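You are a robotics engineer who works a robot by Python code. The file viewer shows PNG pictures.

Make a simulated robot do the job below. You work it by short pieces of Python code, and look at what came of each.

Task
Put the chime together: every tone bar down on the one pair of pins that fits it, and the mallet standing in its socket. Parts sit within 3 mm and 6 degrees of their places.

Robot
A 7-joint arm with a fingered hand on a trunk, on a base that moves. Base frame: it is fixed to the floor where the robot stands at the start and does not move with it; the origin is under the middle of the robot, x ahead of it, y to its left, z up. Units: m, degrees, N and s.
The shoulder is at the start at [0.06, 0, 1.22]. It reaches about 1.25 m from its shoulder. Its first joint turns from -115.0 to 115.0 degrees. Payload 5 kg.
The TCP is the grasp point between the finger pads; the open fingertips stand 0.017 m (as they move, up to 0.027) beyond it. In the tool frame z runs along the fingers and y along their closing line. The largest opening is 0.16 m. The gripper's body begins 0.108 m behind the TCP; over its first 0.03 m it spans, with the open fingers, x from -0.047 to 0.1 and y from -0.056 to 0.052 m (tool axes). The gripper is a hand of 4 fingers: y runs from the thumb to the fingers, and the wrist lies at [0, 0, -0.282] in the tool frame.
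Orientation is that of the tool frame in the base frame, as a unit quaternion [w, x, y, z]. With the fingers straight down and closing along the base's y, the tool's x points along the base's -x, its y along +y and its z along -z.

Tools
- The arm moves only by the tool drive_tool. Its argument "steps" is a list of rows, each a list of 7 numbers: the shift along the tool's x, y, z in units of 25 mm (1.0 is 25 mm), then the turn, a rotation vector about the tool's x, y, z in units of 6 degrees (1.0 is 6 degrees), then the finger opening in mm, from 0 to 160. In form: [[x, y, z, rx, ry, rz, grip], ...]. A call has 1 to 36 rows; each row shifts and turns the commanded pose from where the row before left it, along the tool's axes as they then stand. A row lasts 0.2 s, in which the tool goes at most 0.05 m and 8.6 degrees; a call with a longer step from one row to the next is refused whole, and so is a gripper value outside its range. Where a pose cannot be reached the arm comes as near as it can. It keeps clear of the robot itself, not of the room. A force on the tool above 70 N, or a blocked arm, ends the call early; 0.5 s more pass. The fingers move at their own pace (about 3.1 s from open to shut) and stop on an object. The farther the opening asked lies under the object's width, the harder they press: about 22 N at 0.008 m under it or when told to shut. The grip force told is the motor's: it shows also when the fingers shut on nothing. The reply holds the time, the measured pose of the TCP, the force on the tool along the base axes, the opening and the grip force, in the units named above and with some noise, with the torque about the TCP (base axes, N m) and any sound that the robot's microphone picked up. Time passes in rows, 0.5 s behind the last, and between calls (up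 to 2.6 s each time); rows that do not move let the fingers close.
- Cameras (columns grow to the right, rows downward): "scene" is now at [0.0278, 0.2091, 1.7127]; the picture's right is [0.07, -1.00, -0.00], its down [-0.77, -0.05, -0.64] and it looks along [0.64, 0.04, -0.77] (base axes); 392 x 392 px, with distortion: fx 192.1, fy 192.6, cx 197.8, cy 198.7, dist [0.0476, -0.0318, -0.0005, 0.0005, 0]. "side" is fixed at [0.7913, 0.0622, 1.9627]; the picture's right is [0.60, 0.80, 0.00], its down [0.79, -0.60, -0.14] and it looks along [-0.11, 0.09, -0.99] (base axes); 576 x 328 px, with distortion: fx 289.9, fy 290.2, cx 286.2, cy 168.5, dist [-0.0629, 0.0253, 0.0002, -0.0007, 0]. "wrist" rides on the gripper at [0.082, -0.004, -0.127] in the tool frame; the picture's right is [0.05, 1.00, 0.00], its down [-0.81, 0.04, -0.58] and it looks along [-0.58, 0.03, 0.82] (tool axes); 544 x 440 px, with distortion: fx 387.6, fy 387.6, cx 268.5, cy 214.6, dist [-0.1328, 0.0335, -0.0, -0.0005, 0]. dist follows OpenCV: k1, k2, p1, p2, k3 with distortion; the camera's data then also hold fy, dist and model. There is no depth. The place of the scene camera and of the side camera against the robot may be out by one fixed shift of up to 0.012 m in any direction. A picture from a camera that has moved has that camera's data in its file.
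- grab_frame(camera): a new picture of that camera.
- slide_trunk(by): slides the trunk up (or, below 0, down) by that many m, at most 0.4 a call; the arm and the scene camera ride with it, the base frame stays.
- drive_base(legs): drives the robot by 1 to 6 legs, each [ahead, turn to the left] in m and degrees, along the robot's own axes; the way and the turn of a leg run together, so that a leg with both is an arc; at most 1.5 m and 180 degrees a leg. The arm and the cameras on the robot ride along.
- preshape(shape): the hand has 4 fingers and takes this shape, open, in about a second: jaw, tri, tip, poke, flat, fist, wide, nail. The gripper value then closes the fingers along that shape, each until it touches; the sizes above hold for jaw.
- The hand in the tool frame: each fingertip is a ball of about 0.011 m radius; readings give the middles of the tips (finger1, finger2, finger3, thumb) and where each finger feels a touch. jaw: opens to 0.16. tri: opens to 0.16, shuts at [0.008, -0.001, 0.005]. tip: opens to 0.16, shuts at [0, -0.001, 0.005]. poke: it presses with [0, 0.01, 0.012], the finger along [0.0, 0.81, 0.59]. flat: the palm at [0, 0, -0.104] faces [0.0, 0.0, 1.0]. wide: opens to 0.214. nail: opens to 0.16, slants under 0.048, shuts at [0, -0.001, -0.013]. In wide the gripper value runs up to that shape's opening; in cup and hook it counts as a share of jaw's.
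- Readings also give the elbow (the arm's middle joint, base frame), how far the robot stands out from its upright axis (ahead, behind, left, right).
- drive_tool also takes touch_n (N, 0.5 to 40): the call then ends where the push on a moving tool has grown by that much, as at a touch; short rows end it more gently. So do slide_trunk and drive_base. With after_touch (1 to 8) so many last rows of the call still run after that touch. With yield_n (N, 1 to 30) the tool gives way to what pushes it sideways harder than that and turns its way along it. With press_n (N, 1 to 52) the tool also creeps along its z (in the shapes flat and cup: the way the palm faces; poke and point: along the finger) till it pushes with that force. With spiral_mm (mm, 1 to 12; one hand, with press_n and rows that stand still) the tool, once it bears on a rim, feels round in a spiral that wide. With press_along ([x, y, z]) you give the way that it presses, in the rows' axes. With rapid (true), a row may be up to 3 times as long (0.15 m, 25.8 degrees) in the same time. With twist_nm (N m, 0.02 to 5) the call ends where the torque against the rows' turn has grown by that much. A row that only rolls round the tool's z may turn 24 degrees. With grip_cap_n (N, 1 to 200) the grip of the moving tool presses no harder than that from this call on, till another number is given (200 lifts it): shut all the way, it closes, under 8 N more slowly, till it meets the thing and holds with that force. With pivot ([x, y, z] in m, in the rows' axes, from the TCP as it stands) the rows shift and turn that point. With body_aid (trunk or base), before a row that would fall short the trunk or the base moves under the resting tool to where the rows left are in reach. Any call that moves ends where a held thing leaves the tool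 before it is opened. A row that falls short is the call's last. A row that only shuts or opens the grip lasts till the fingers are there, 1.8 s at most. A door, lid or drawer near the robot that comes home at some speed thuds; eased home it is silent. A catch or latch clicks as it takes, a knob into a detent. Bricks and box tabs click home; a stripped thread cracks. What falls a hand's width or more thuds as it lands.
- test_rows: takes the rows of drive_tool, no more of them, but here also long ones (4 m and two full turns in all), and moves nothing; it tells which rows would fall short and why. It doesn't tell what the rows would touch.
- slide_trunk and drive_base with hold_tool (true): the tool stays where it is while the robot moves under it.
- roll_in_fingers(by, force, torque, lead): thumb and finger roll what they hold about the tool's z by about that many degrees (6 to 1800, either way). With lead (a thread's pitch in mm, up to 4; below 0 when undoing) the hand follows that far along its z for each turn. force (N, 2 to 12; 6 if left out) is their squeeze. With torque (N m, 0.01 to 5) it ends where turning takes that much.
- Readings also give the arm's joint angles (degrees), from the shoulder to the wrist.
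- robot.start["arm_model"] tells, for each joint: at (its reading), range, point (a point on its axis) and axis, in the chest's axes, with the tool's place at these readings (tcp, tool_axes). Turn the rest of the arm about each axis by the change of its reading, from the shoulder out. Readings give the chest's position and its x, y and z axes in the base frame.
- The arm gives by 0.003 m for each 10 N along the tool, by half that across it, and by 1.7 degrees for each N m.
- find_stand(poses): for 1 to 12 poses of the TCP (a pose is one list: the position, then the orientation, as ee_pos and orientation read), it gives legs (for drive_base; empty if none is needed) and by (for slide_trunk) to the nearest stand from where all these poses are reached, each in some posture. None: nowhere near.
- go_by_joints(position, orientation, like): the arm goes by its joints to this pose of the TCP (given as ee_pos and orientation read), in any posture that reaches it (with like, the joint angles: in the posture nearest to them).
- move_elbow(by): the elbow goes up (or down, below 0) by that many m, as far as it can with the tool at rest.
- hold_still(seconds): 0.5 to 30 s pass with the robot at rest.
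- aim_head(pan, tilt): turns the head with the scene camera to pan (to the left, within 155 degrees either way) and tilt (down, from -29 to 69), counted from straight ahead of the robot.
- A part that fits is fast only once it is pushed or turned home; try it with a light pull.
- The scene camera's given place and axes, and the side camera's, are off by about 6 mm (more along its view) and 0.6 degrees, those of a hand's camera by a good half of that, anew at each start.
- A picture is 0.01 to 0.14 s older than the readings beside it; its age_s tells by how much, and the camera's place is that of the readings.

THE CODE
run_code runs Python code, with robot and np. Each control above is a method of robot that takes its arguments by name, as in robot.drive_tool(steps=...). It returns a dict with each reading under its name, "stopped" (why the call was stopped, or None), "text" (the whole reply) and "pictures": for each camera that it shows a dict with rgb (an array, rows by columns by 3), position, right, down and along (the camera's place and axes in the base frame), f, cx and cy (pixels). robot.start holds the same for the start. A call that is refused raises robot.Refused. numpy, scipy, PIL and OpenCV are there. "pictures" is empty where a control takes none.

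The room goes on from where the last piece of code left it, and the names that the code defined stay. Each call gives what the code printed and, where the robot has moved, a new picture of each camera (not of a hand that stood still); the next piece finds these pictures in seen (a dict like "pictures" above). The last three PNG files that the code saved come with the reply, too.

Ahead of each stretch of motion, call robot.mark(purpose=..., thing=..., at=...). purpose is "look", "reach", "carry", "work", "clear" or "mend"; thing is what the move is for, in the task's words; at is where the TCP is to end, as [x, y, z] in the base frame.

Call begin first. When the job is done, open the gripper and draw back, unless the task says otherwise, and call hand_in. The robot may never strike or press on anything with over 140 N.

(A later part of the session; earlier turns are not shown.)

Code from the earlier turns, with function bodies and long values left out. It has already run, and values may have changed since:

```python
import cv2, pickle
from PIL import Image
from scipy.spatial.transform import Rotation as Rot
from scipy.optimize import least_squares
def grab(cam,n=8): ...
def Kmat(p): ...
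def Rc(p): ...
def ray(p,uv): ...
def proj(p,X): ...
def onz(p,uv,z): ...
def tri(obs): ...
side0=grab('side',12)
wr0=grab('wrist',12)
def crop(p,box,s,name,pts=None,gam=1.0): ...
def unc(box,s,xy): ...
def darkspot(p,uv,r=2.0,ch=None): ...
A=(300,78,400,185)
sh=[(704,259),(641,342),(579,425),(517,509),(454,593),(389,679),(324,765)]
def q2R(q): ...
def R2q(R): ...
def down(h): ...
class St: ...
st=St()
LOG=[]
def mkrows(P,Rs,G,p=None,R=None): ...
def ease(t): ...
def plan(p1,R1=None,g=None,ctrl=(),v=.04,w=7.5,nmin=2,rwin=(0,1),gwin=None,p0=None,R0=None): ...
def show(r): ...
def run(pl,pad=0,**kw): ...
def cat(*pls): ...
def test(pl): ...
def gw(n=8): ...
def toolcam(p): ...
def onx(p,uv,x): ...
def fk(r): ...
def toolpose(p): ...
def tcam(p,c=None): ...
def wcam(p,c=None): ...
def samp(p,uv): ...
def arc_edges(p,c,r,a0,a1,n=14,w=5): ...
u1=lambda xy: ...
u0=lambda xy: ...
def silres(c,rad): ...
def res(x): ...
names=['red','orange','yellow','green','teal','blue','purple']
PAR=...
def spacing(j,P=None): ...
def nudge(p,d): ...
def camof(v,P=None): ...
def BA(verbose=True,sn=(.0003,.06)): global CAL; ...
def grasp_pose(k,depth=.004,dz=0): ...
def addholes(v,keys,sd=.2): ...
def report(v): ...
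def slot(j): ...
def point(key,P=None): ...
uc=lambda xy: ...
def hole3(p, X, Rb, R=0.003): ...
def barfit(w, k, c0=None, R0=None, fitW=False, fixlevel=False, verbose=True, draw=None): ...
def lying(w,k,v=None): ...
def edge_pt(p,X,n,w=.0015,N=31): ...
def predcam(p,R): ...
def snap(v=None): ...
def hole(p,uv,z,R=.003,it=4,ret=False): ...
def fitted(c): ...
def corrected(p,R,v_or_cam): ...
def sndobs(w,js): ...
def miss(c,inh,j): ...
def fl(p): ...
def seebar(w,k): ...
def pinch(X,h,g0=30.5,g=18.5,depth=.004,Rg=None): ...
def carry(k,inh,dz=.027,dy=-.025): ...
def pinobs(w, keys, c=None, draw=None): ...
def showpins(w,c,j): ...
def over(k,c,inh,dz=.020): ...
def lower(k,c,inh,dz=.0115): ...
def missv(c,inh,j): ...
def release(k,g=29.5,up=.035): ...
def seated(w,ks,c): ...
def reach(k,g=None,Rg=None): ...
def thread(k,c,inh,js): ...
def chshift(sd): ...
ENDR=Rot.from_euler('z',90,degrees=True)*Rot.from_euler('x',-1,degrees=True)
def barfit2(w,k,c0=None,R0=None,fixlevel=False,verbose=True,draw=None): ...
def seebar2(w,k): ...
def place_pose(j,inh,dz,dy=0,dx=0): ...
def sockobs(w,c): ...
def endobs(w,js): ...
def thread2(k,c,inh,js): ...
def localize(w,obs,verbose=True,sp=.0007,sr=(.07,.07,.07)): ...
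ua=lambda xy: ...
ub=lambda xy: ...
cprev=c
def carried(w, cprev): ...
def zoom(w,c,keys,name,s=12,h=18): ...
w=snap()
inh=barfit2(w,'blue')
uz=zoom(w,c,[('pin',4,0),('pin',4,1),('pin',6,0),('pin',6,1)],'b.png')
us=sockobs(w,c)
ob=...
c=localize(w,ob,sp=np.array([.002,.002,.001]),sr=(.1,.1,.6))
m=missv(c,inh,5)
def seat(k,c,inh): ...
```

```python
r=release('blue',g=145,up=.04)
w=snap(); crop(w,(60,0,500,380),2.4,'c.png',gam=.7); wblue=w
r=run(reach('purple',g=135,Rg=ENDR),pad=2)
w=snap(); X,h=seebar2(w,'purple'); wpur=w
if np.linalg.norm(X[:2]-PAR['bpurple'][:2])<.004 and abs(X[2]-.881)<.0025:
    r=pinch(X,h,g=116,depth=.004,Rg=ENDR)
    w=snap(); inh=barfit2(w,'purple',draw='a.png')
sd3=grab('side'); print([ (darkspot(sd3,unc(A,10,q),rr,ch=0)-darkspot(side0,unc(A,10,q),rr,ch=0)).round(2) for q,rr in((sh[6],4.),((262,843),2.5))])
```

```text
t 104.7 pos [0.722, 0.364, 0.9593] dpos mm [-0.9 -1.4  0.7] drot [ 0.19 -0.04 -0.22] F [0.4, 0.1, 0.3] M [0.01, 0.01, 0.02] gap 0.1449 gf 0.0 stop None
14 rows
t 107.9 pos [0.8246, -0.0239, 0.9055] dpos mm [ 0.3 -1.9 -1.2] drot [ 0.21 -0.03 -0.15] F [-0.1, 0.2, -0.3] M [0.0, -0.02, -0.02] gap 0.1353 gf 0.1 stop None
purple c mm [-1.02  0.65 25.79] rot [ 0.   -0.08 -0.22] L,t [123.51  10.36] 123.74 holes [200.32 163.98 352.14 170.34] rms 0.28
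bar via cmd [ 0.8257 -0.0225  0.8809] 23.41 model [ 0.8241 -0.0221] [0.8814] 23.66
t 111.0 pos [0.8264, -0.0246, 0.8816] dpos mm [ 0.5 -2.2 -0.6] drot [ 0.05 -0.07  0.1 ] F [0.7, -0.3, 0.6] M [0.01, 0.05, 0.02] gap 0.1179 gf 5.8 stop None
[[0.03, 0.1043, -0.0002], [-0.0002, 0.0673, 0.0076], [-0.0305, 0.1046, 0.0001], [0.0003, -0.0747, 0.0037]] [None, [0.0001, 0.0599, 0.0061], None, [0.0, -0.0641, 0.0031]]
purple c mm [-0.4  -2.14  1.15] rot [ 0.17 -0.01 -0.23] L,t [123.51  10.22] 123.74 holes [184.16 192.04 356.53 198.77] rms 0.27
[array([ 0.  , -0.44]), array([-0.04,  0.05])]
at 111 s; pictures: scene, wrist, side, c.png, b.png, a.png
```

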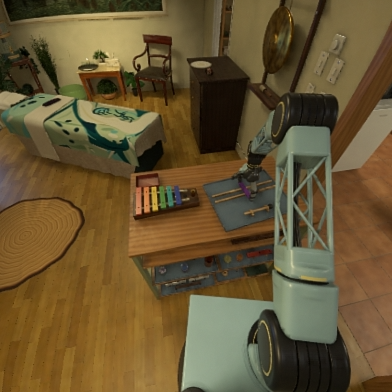

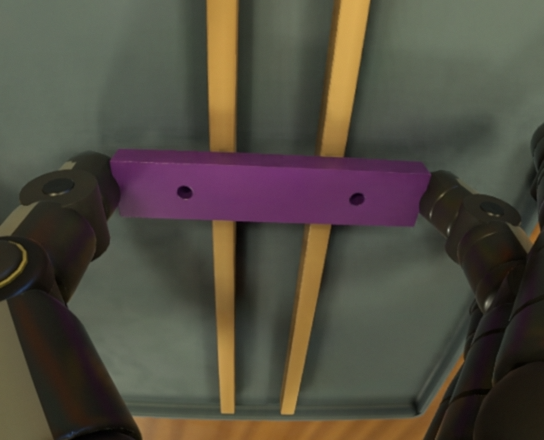

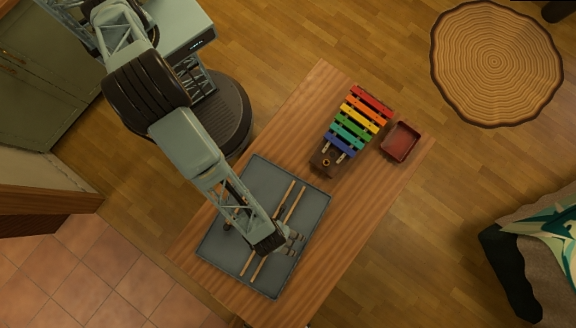

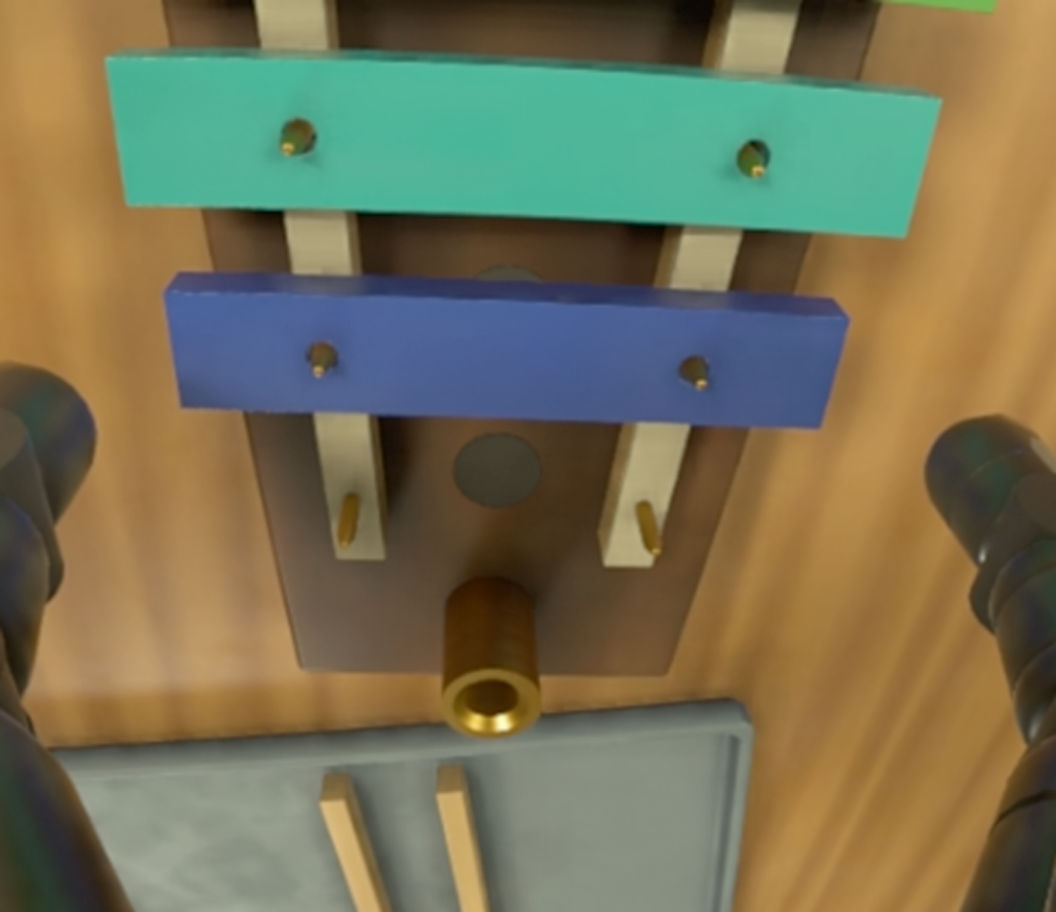

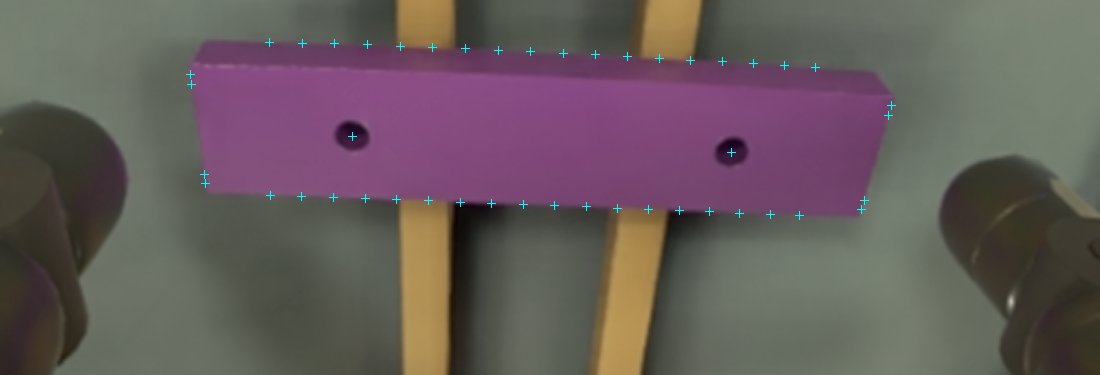

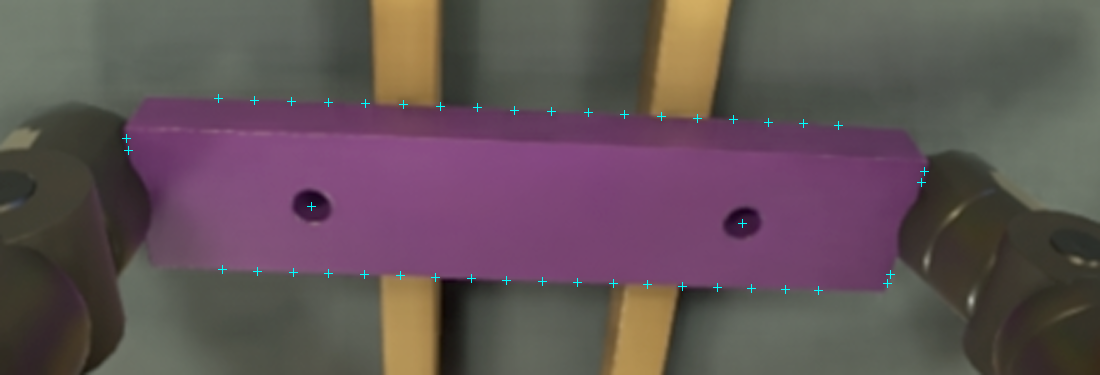

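```python
r=run(([st.p.copy()],[st.R],[110])); print(r['fingertips'],r.get('touch'))
w=snap(); inh=barfit2(w,'purple')
if r['gripper_force']>9:
    r=carry('purple',inh,dz=.031,dy=-.014); print(r['fingertips'])
    w=snap(); inh=barfit2(w,'purple'); c=wcam(w)
    uz=zoom(w,c,[('pin',5,0),('pin',5,1),('pin',6,0),('pin',6,1)],'b.png',h=22)
    crop(w,(60,0,500,380),2.4,'a.png',gam=.7)
```

```text
t 111.7 pos [0.8265, -0.0244, 0.8812] dpos mm [ 0.6 -2.  -1. ] drot [ 0.05 -0.07  0.1 ] F [-0.2, -0.5, -0.3] M [0.0, 0.0, -0.02] gap 0.1251 gf 14.3 stop None
[[0.0299, 0.0978, 0.003], [-0.0002, 0.0673, 0.0076], [-0.0303, 0.0997, 0.003], [-0.0002, -0.073, 0.0036]] [None, [-0.0001, 0.0596, 0.0058], None, [-0.0005, -0.0645, 0.0045]]
purple c mm [-0.37 -1.73  0.46] rot [ 0.16  0.52 -0.17] L,t [123.44  10.21] 123.74 holes [184.76 193.51 357.72 199.15] rms 0.29
15 rows
t 115.4 pos [0.739, 0.3098, 0.9486] dpos mm [ 0.7 -1.  -0.5] drot [0.08 0.24 0.22] F [0.3, -0.8, -1.8] M [-0.01, 0.03, 0.03] gap 0.1245 gf 14.2 stop None
[[0.03, 0.0949, 0.0051], [-0.0002, 0.0669, 0.0068], [-0.0297, 0.0946, 0.0045], [-0.0003, -0.0738, 0.0034]]
purple c mm [-0.33 -1.94  0.62] rot [ 0.34  0.4  -0.19] L,t [123.45  10.3 ] 123.74 holes [184.32 193.11 357.19 198.92] rms 0.41
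at 115 s; pictures: scene, wrist, side, b.png, a.png
```

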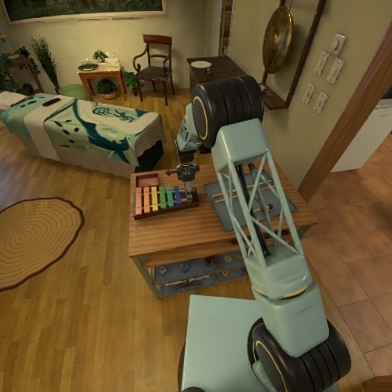

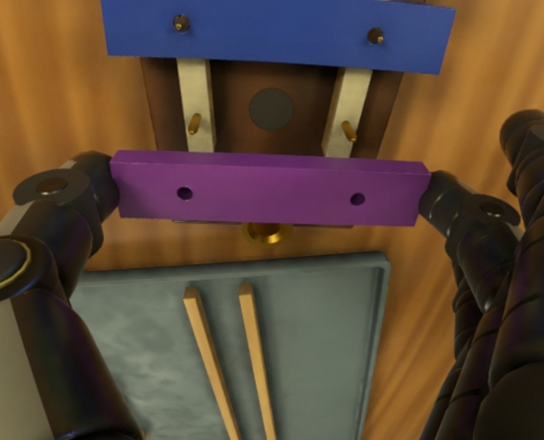

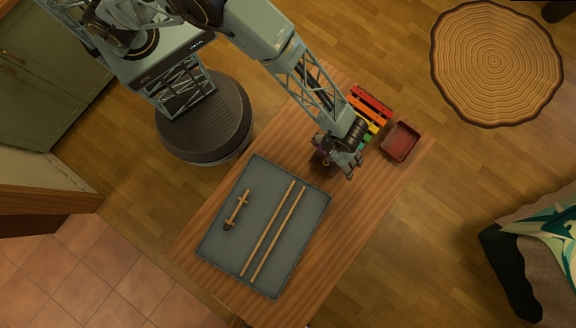

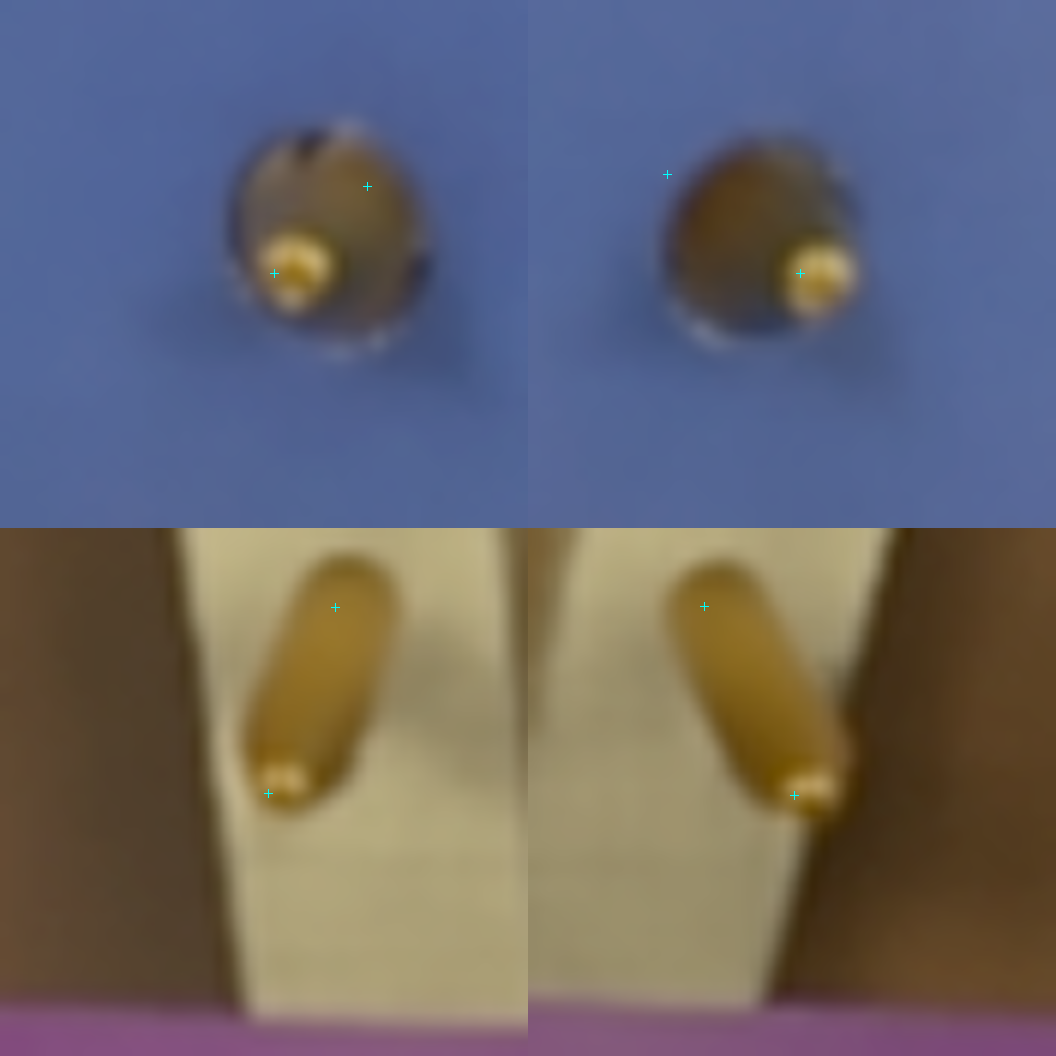

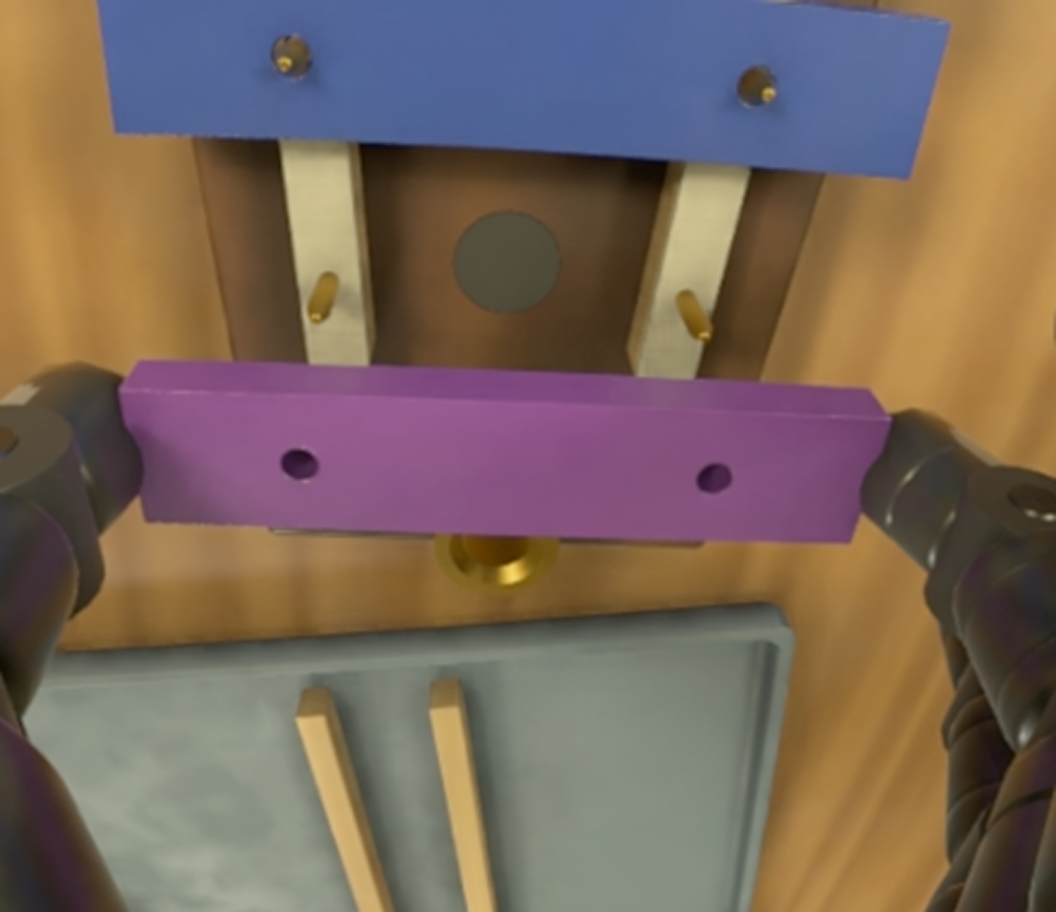

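```python
ob=[(('pin',5,0),uz((296,273)),.3),(('pin',5,1),uz((820,280)),.3),(('pin',6,0),uz((285,787)),.35),(('pin',6,1),uz((811,797)),.35),(('foot',6,0),uz((349,602)),.35),(('foot',6,1),uz((716,608)),.35)]+sndobs(w,(6,))
c=localize(w,ob,sp=np.array([.002,.002,.001]),sr=(.1,.1,.6)); m=missv(c,inh,6)
cprev=c; over('purple',c,inh,dz=.021)
w=snap(); inh=barfit2(w,'purple'); c=carried(w,cprev); missv(c,inh,6)
uz=zoom(w,c,[('pin',5,0),('pin',5,1)],'b.png')
us=sockobs(w,c); print(us,proj(c,PAR['sock']))
```

```text
nudge [-0.79 -0.13  0.11] [-0.03 -0.03  0.18] res [[0.07, -0.24], [-0.11, -0.09], [-0.11, 0.22], [-0.3, 0.05], [0.0, 0.19], [-0.02, 0.02], [0.18, 0.01]]
hole bottom - pin tip mm [[-0.2, -15.34, 12.92], [-0.2, -14.99, 12.88]]
t 116.2 pos [0.7351, 0.3238, 0.9395] dpos mm [ 0.7 -1.7 -0.4] drot [-0.19 -0.13 -0.07] F [-0.1, -0.2, -0.4] M [0.01, -0.02, 0.05] gap 0.1245 gf 14.2 stop None
purple c mm [-0.36 -1.92  0.64] rot [ 0.15  0.46 -0.21] L,t [123.48  10.32] 123.74 holes [184.37 193.11 357.18 198.93] rms 0.38
hole bottom - pin tip mm [[0.01, -0.04, 3.76], [0.01, -0.07, 3.69]]
socket [0.7454 0.2796 0.9286] 0.01225639659857051
[265.8579 263.7579] [[264.8408 263.8   ]]
at 116 s; pictures: scene, wrist, side, b.png
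```

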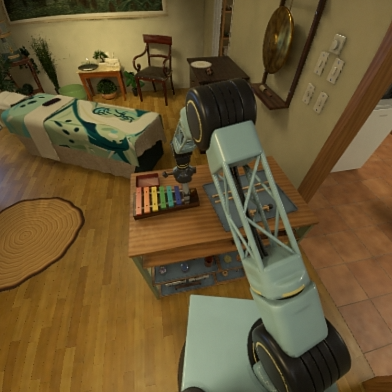

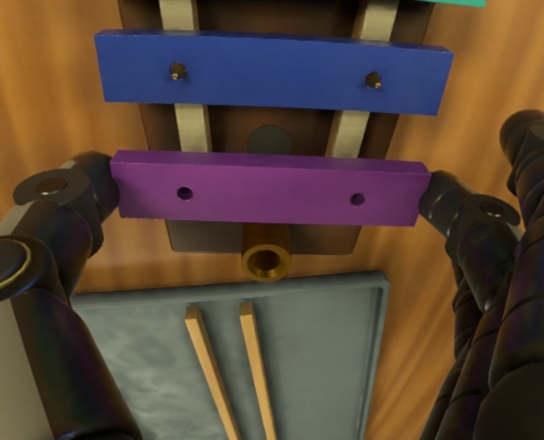

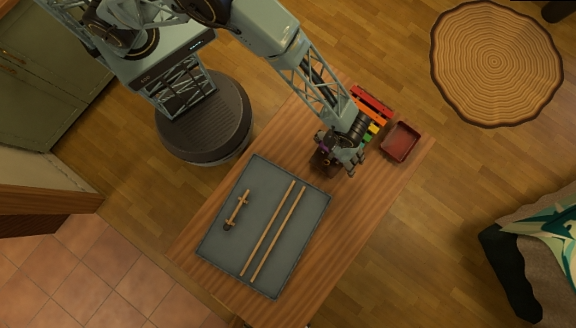

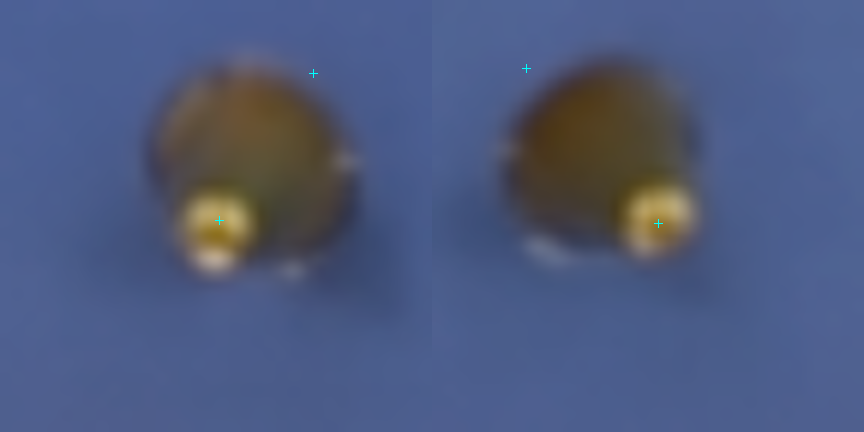

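```python
ob=[(('pin',5,0),uz((217,230)),.35),(('pin',5,1),uz((659,220)),.35),(('sock',),us,.4)]
c=localize(w,ob,sp=np.array([.002,.002,.001]),sr=(.1,.1,.6)); m=missv(c,inh,6)
if abs(m[:,:2]).max()<1.5: seat('purple',c,inh)
sd4=grab('side',16); sc4=grab('scene',16)
crop(sd4,(215,180,265,240),16,'b.png',gam=.8); crop(wr0,(360,110,500,195),8,'c.png',gam=.8)
```

```text
nudge [ 1.41 -0.2   0.35] [-0.01 -0.01  0.08] res [[0.03, 0.04], [0.03, -0.05], [-0.08, 0.04]]
hole bottom - pin tip mm [[-0.21, 0.2, 3.59], [-0.21, -0.2, 3.72]]
t 118.2 pos [0.7329, 0.3253, 0.9179] dpos mm [-1.8 -0.2 -1.1] drot [-0.05 -0.27  0.17] F [-0.9, 0.0, -0.9] M [-0.01, 0.04, 0.02] gap 0.1245 gf 14.1 stop None
mean F [-0.13, -0.25, -1.04] [[0.03, 0.0949, 0.0051], [-0.0002, 0.0669, 0.0068], [-0.0297, 0.0946, 0.0045], [-0.0003, -0.0738, 0.0034]] [None, [-0.0002, 0.0594, 0.0058], None, [0.0005, -0.064, 0.0057]]
purple c mm [-0.53 -1.84  0.57] rot [ 0.9   0.62 -0.25] L,t [123.54  10.5 ] 123.74 holes [184.54 193.89 357.28 199.28] rms 0.56
at 118 s; pictures: scene, wrist, side, a.png, b.png, c.png
```

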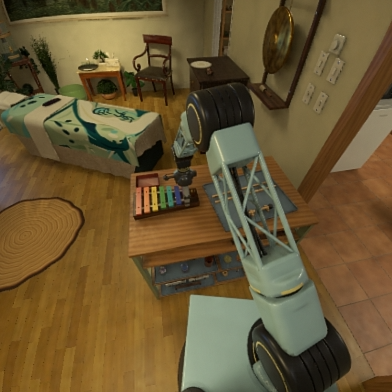

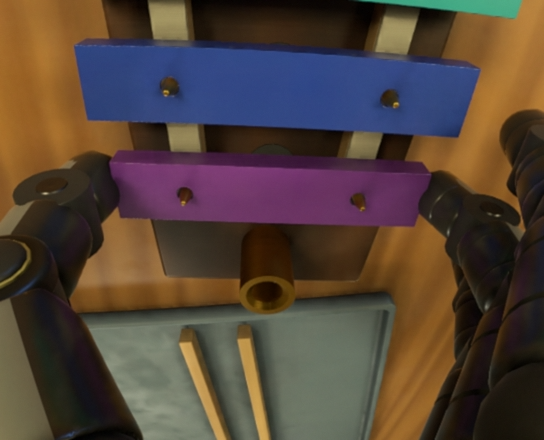

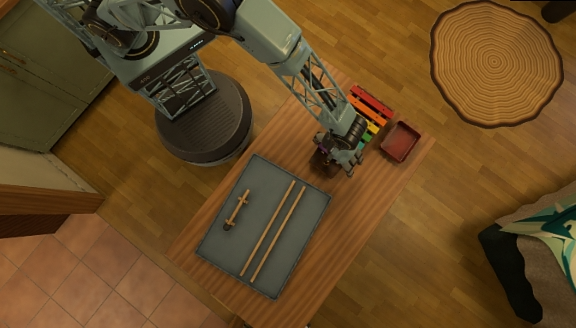

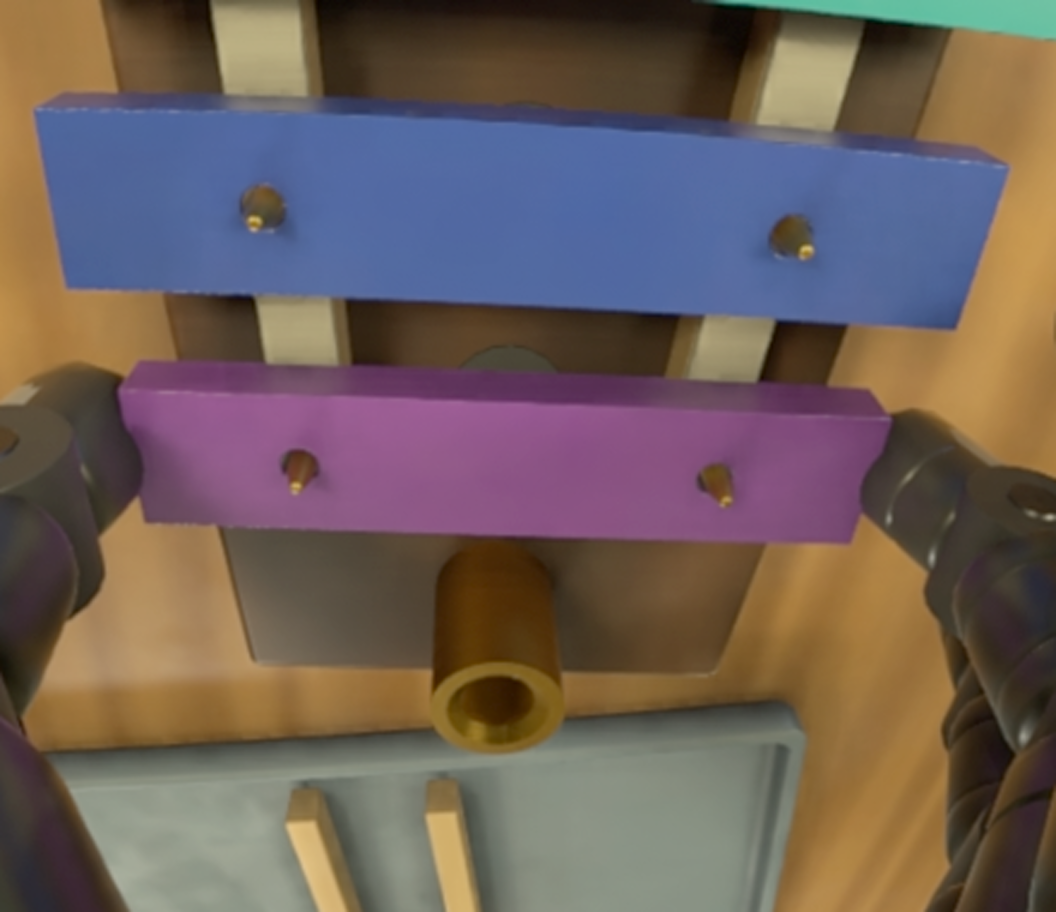

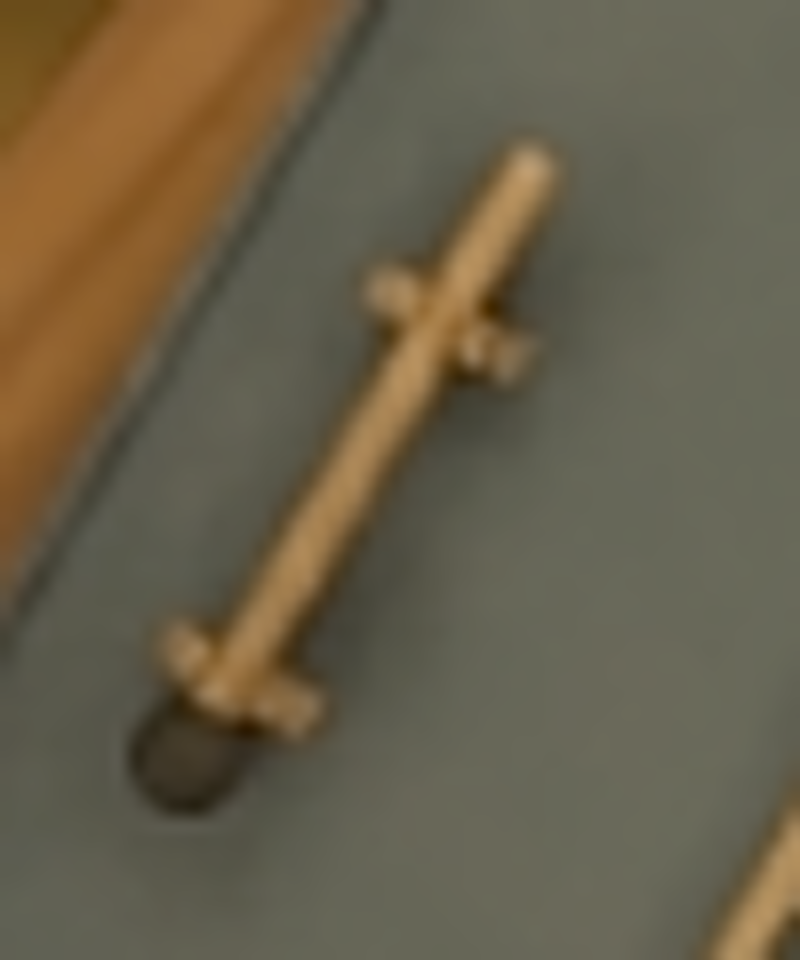

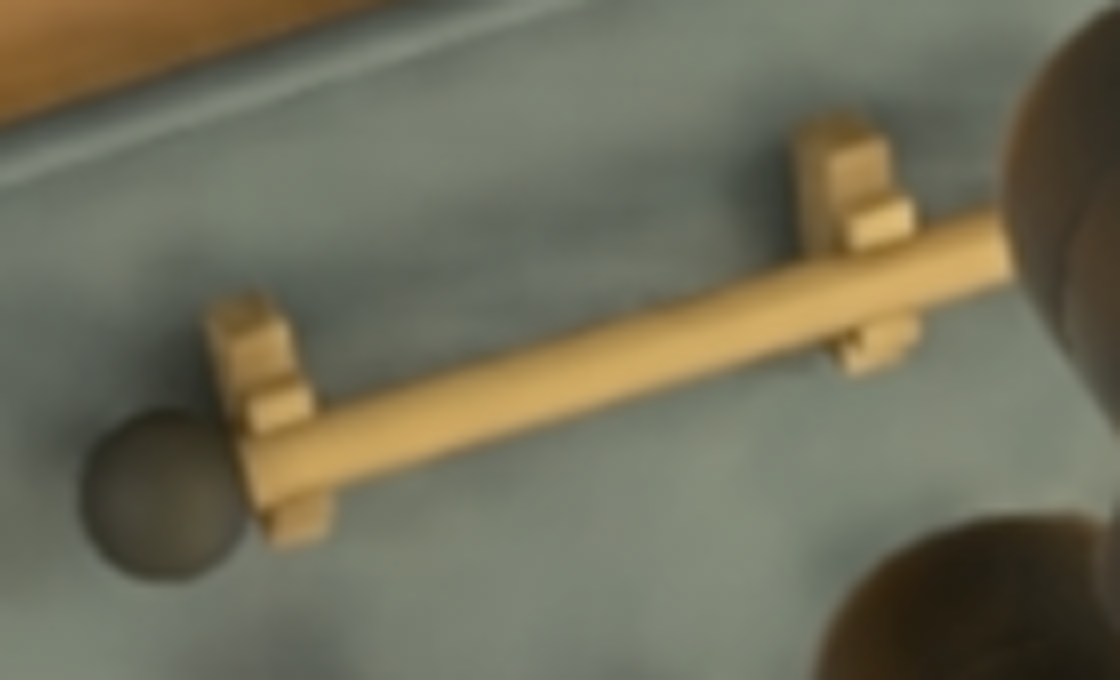

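```python
cs=camof('side'); c0=camof('w0')
us_=lambda xy:unc((215,180),16,xy); uw=lambda xy:unc((360,110),8,xy)
ball,e=tri([(cs,us_((186,760))),(c0,uw((164,495)))]); print('ball',ball,e)
zm=ball[2]
print('shaft side',onz(cs,[us_((537,148)),us_((440,320)),us_((238,675)),us_((222,703))],zm))
print('shaft wrist',onz(c0,[uw((300,462)),uw((600,366)),uw((880,282)),uw((990,245))],zm))
print('rests',onz(cs,[us_((385,290)),us_((515,360)),us_((180,645)),us_((305,715))],zm-.006))
print('rests w',onz(c0,[uw((858,160)),uw((880,345)),uw((258,350)),uw((300,520))],zm-.006))
d=ray(c0,[uw((79,495)),uw((249,495)),uw((590,334)),uw((610,402))]); print('ball d',np.linalg.norm(d[0]-d[1])*np.linalg.norm(ball-c0['position']),'shaft d',np.linalg.norm(d[2]-d[3])*np.linalg.norm(ball-c0['position']))
w=snap(); crop(w,(230,265,305,320),14,'a.png',gam=.6)
cw=carried(w,c); print(onz(cw,[unc((230,265),14,q) for q in [(140,420),(920,440)]],PAR['sock'][2]))
crop(sc4,(180,225,300,300),9,'b.png',gam=.7)
print(st.last['text'])
```

```text
ball [ 0.7118 -0.1535  0.8772] [array([ 0.02, -0.1 ]), array([-0.25,  0.18])]
shaft side [[ 0.6466 -0.0054  0.8772]
 [ 0.6654 -0.0472  0.8772]
 [ 0.7035 -0.1328  0.8772]
 [ 0.7065 -0.1395  0.8772]]
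shaft wrist [[ 0.7043 -0.1328  0.8772]
 [ 0.6844 -0.0889  0.8772]
 [ 0.6668 -0.0479  0.8772]
 [ 0.6593 -0.0321  0.8772]]
rests [[ 0.6512 -0.054   0.8712]
 [ 0.6829 -0.0392  0.8712]
 [ 0.6893 -0.1407  0.8712]
 [ 0.7199 -0.1267  0.8712]]
rests w [[ 0.6497 -0.0548  0.8712]
 [ 0.6801 -0.0405  0.8712]
 [ 0.6884 -0.1417  0.8712]
 [ 0.7179 -0.1277  0.8712]]
ball d 0.026243064825490964 shaft d 0.010734391634514182
[[0.7336 0.2774 0.9286]
 [0.7572 0.2838 0.9286]]
time_s: 118.2
ee_pos: [0.7329, 0.3253, 0.9179]
orientation: [0.01, 0.603, 0.798, 0.011]
contact_force: [-0.9, 0.0, -0.9]
mean force: [-0.13, -0.25, -1.04]
moment: [-0.01, 0.04, 0.02]
finger_gap: 0.1245
gripper_force: 14.1
shape: tip
fingertips: [[0.03, 0.0949, 0.0051], [-0.0002, 0.0669, 0.0068], [-0.0297, 0.0946, 0.0045], [-0.0003, -0.0738, 0.0034]]
touch: [-, [-0.0002, 0.0594, 0.0058], -, [0.0005, -0.064, 0.0057]]
joint angles: [-28.2, 48.6, -3.4, 90.1, 3.4, 39.7, 7.5]
elbow: [0.416, 0.1844, 1.518]
joints allow a turn about the tool's z of: [200.0, -220.0]
trunk travel left (down, up): [-0.575, 0.415]
robot x, y, heading: [0.0007, -0.0013, -0.0]
stands out: [0.848, 0.31, 0.428, 0.35]
chest position: [0.0008, 0.0005, 1.2192]
chest axes: [[1.0, 0.0, -0.0001], [0.0, 1.0, -0.0003], [0.0001, 0.0003, 1.0]]
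head pan, tilt: [3.9, 50.4]
at 118 s; pictures: a.png, b.png
```

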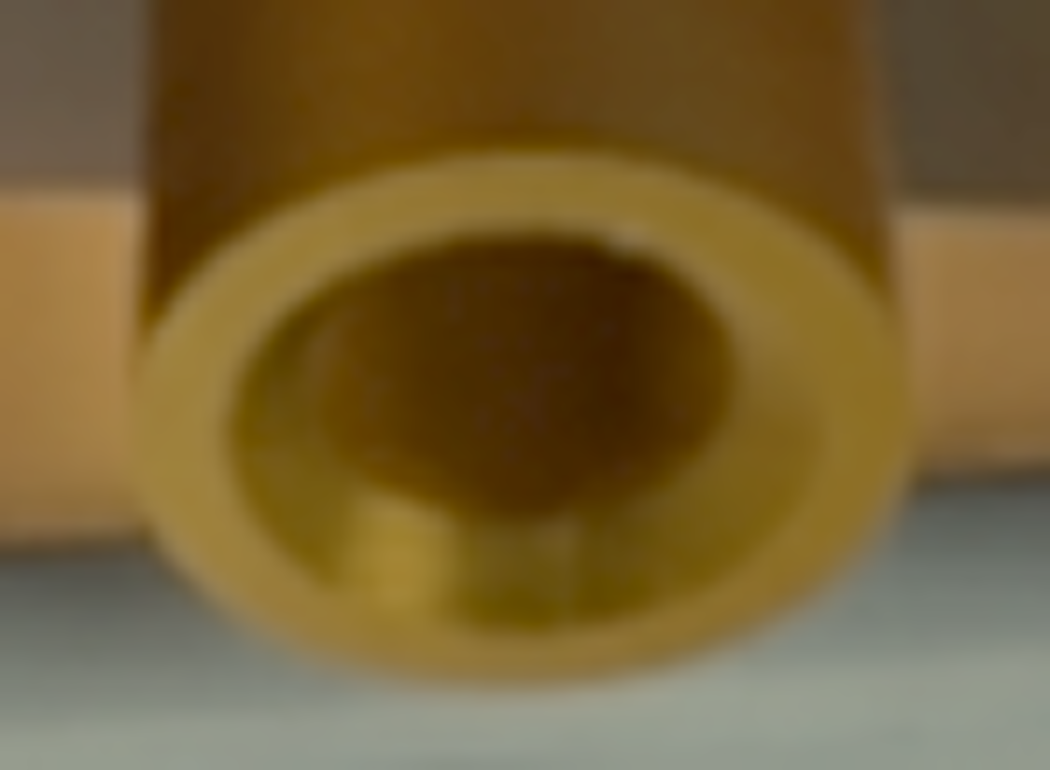

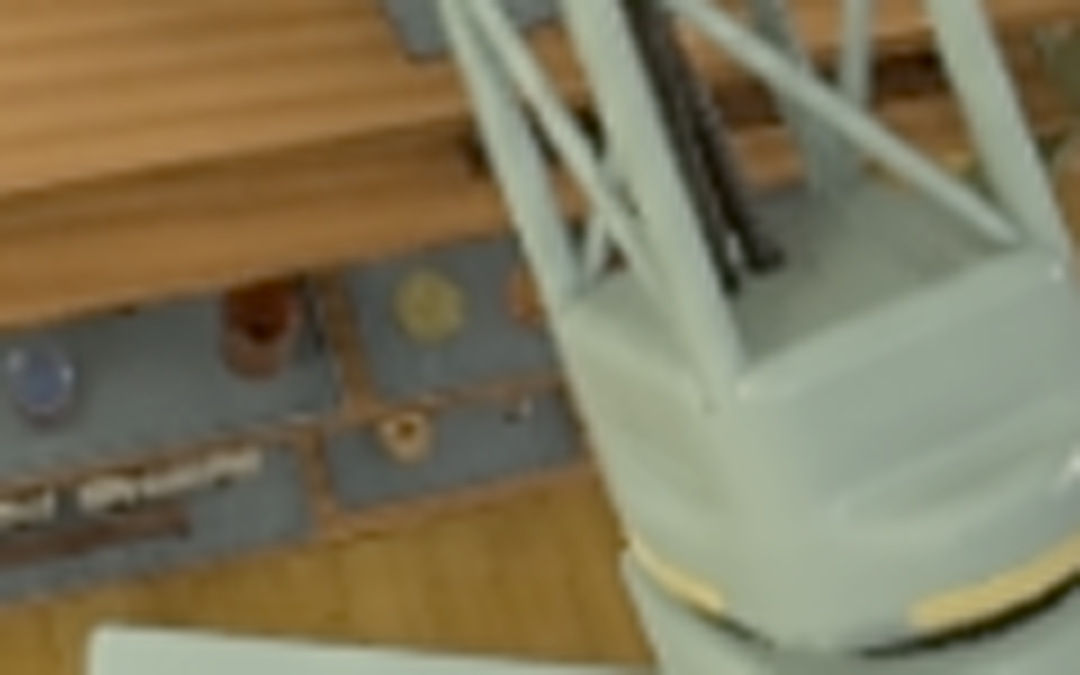

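```python
mend_=np.array([0.6466,-0.0054,zm]); md=(ball-mend_); ML=np.linalg.norm(md); md/=ML; hm=np.degrees(np.arctan2(-md[1],-md[0])); print(ML,hm)
GD=.0695; JP=np.array([0,0,.005])
Rm=down(hm); pm=ball-md*GD-Rm.apply(JP)
def upright(phi):
    z=np.array([np.cos(np.radians(phi)),np.sin(np.radians(phi)),0]); x=np.array([0,0,1.]); return Rot.from_matrix(np.array([x,np.cross(z,x),z]).T)
def coarse(way):
    P=[];Rs=[];p0,R0=st.p,st.R
    for p1,R1,n in way:
        rv=(R0.inv()*R1).as_rotvec()
        for i in range(1,n+1): P.append(p0+(p1-p0)*i/n); Rs.append(R0*Rot.from_rotvec(rv*i/n))
        p0,R0=p1,R1
    return P,Rs,[30]*len(P)
print(np.degrees((st.R.inv()*Rm).as_rotvec()))
for phi in(0,15,30):
    Ru=upright(phi); ps=np.r_[PAR['sock'][:2],0.986]-Ru.apply(JP)
    print('phi',phi); test(coarse([(st.p+[0,0,.05],st.R,1),(pm+[0,0,.08],Rm,8),(pm,Rm,1),(pm+[0,0,.08],Rm,1),(ps+[0,0,.08],Ru,12),(ps,Ru,2),(ps-Ru.apply([0,0,.1])+[0,0,.05],Ru,2)]))
```

```text
0.16181439624589927 113.76194993213049
[  0.2062  -2.174  171.8991]
phi 0
every row is in reach
fingertips at the last pose, as now bent (base frame): [[0.645, 0.184, 1.066], [0.647, 0.212, 1.036], [0.644, 0.184, 1.006], [0.644, 0.353, 1.036]]
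phi 15
every row is in reach
fingertips at the last pose, as now bent (base frame): [[0.673, 0.161, 1.066], [0.667, 0.188, 1.036], [0.672, 0.16, 1.006], [0.628, 0.324, 1.036]]
phi 30
every row is in reach
fingertips at the last pose, as now bent (base frame): [[0.705, 0.146, 1.066], [0.693, 0.172, 1.036], [0.705, 0.146, 1.006], [0.62, 0.292, 1.036]]
at 118 s; pictures: scene, wrist, side
```

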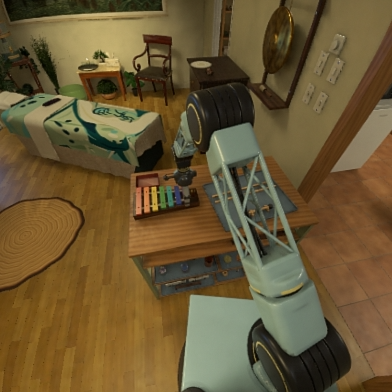

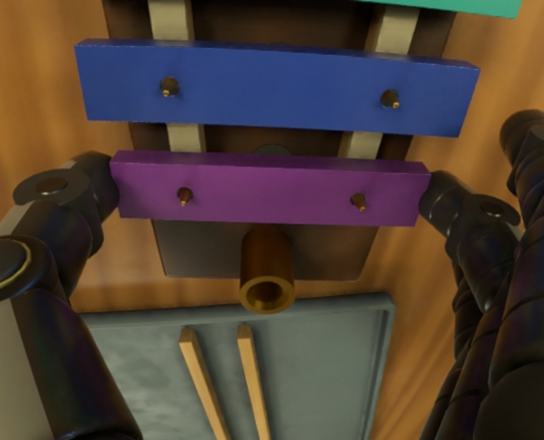

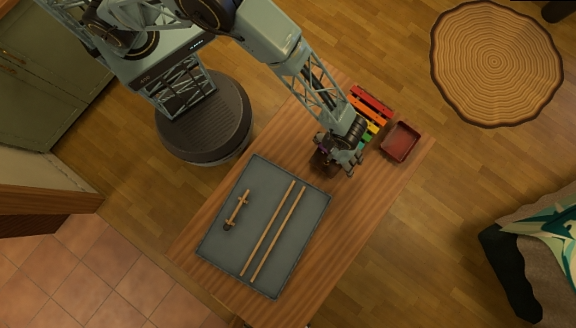

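```python
r=release('purple',g=135,up=.055)
w=snap(); crop(w,(60,0,500,380),2.4,'c.png',gam=.7); wend=w
robot.mark(purpose='reach',thing='mallet',at=fl(pm))
r=robot.preshape(shape='jaw'); st.g=160; st.last=r
p=pm+[0,0,.035]
pl=plan(p,Rm,28,ctrl=[np.r_[st.p[:2]*.85+p[:2]*.15,1.02],np.r_[p[:2],1.03]],v=.045,w=8.3,rwin=(0,.92)); print(len(pl[0])); test(pl)
r=run(pl,pad=2); print(r['text'])
w=snap(); wm=w; c=wcam(w)
crop(w,(100,0,444,380),2.8,'a.png',pts=proj(c,[ball,mend_,ball-md*GD,ball-md*.023,ball-md*.116]),gam=.7)
```

```text
t 121.0 pos [0.7347, 0.3251, 0.9748] dpos mm [ 0.  -0.4  0.8] drot [0.05 0.24 0.01] F [-0.2, 0.2, 0.8] M [-0.01, 0.03, 0.0] gap 0.1349 gf 0.1 stop None
30
every row is in reach
fingertips at the last pose, as now bent (base frame): [[0.611, -0.155, 0.911], [0.601, -0.127, 0.91], [0.587, -0.1, 0.911], [0.767, -0.054, 0.912]]
t 128.4 pos [0.6829, -0.0908, 0.917] dpos mm [-0.9 -0.9 -0.2] drot [ 0.1  -0.06  0.22] F [0.3, 0.5, 0.2] M [0.01, -0.01, -0.02] gap 0.0268 gf 0.0 stop None
time_s: 128.4
ee_pos: [0.6829, -0.0908, 0.917]
orientation: [-0.001, 0.839, -0.545, 0.0]
contact_force: [0.3, 0.5, 0.2]
mean force: [0.51, 0.36, -0.4]
moment: [0.01, -0.01, -0.02]
finger_gap: 0.0268
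gripper_force: 0.0
shape: jaw
fingertips: [[0.0303, 0.0245, 0.0055], [0.0005, 0.0252, 0.0062], [-0.0301, 0.0247, 0.007], [-0.0003, -0.0262, 0.0045]]
joint angles: [-21.3, 47.8, -39.1, 108.7, 46.1, 40.7, 110.5]
elbow: [0.4358, 0.1159, 1.5333]
joints allow a turn about the tool's z of: [80.0, -360.0]
trunk travel left (down, up): [-0.575, 0.415]
robot x, y, heading: [0.0007, -0.0013, -0.0]
stands out: [0.763, 0.31, 0.35, 0.35]
chest position: [0.0006, 0.0003, 1.2193]
chest axes: [[1.0, 0.0, 0.0], [0.0, 1.0, -0.0001], [0.0, 0.0001, 1.0]]
head pan, tilt: [3.9, 50.4]
at 128 s; pictures: scene, wrist, side, c.png, a.png
```

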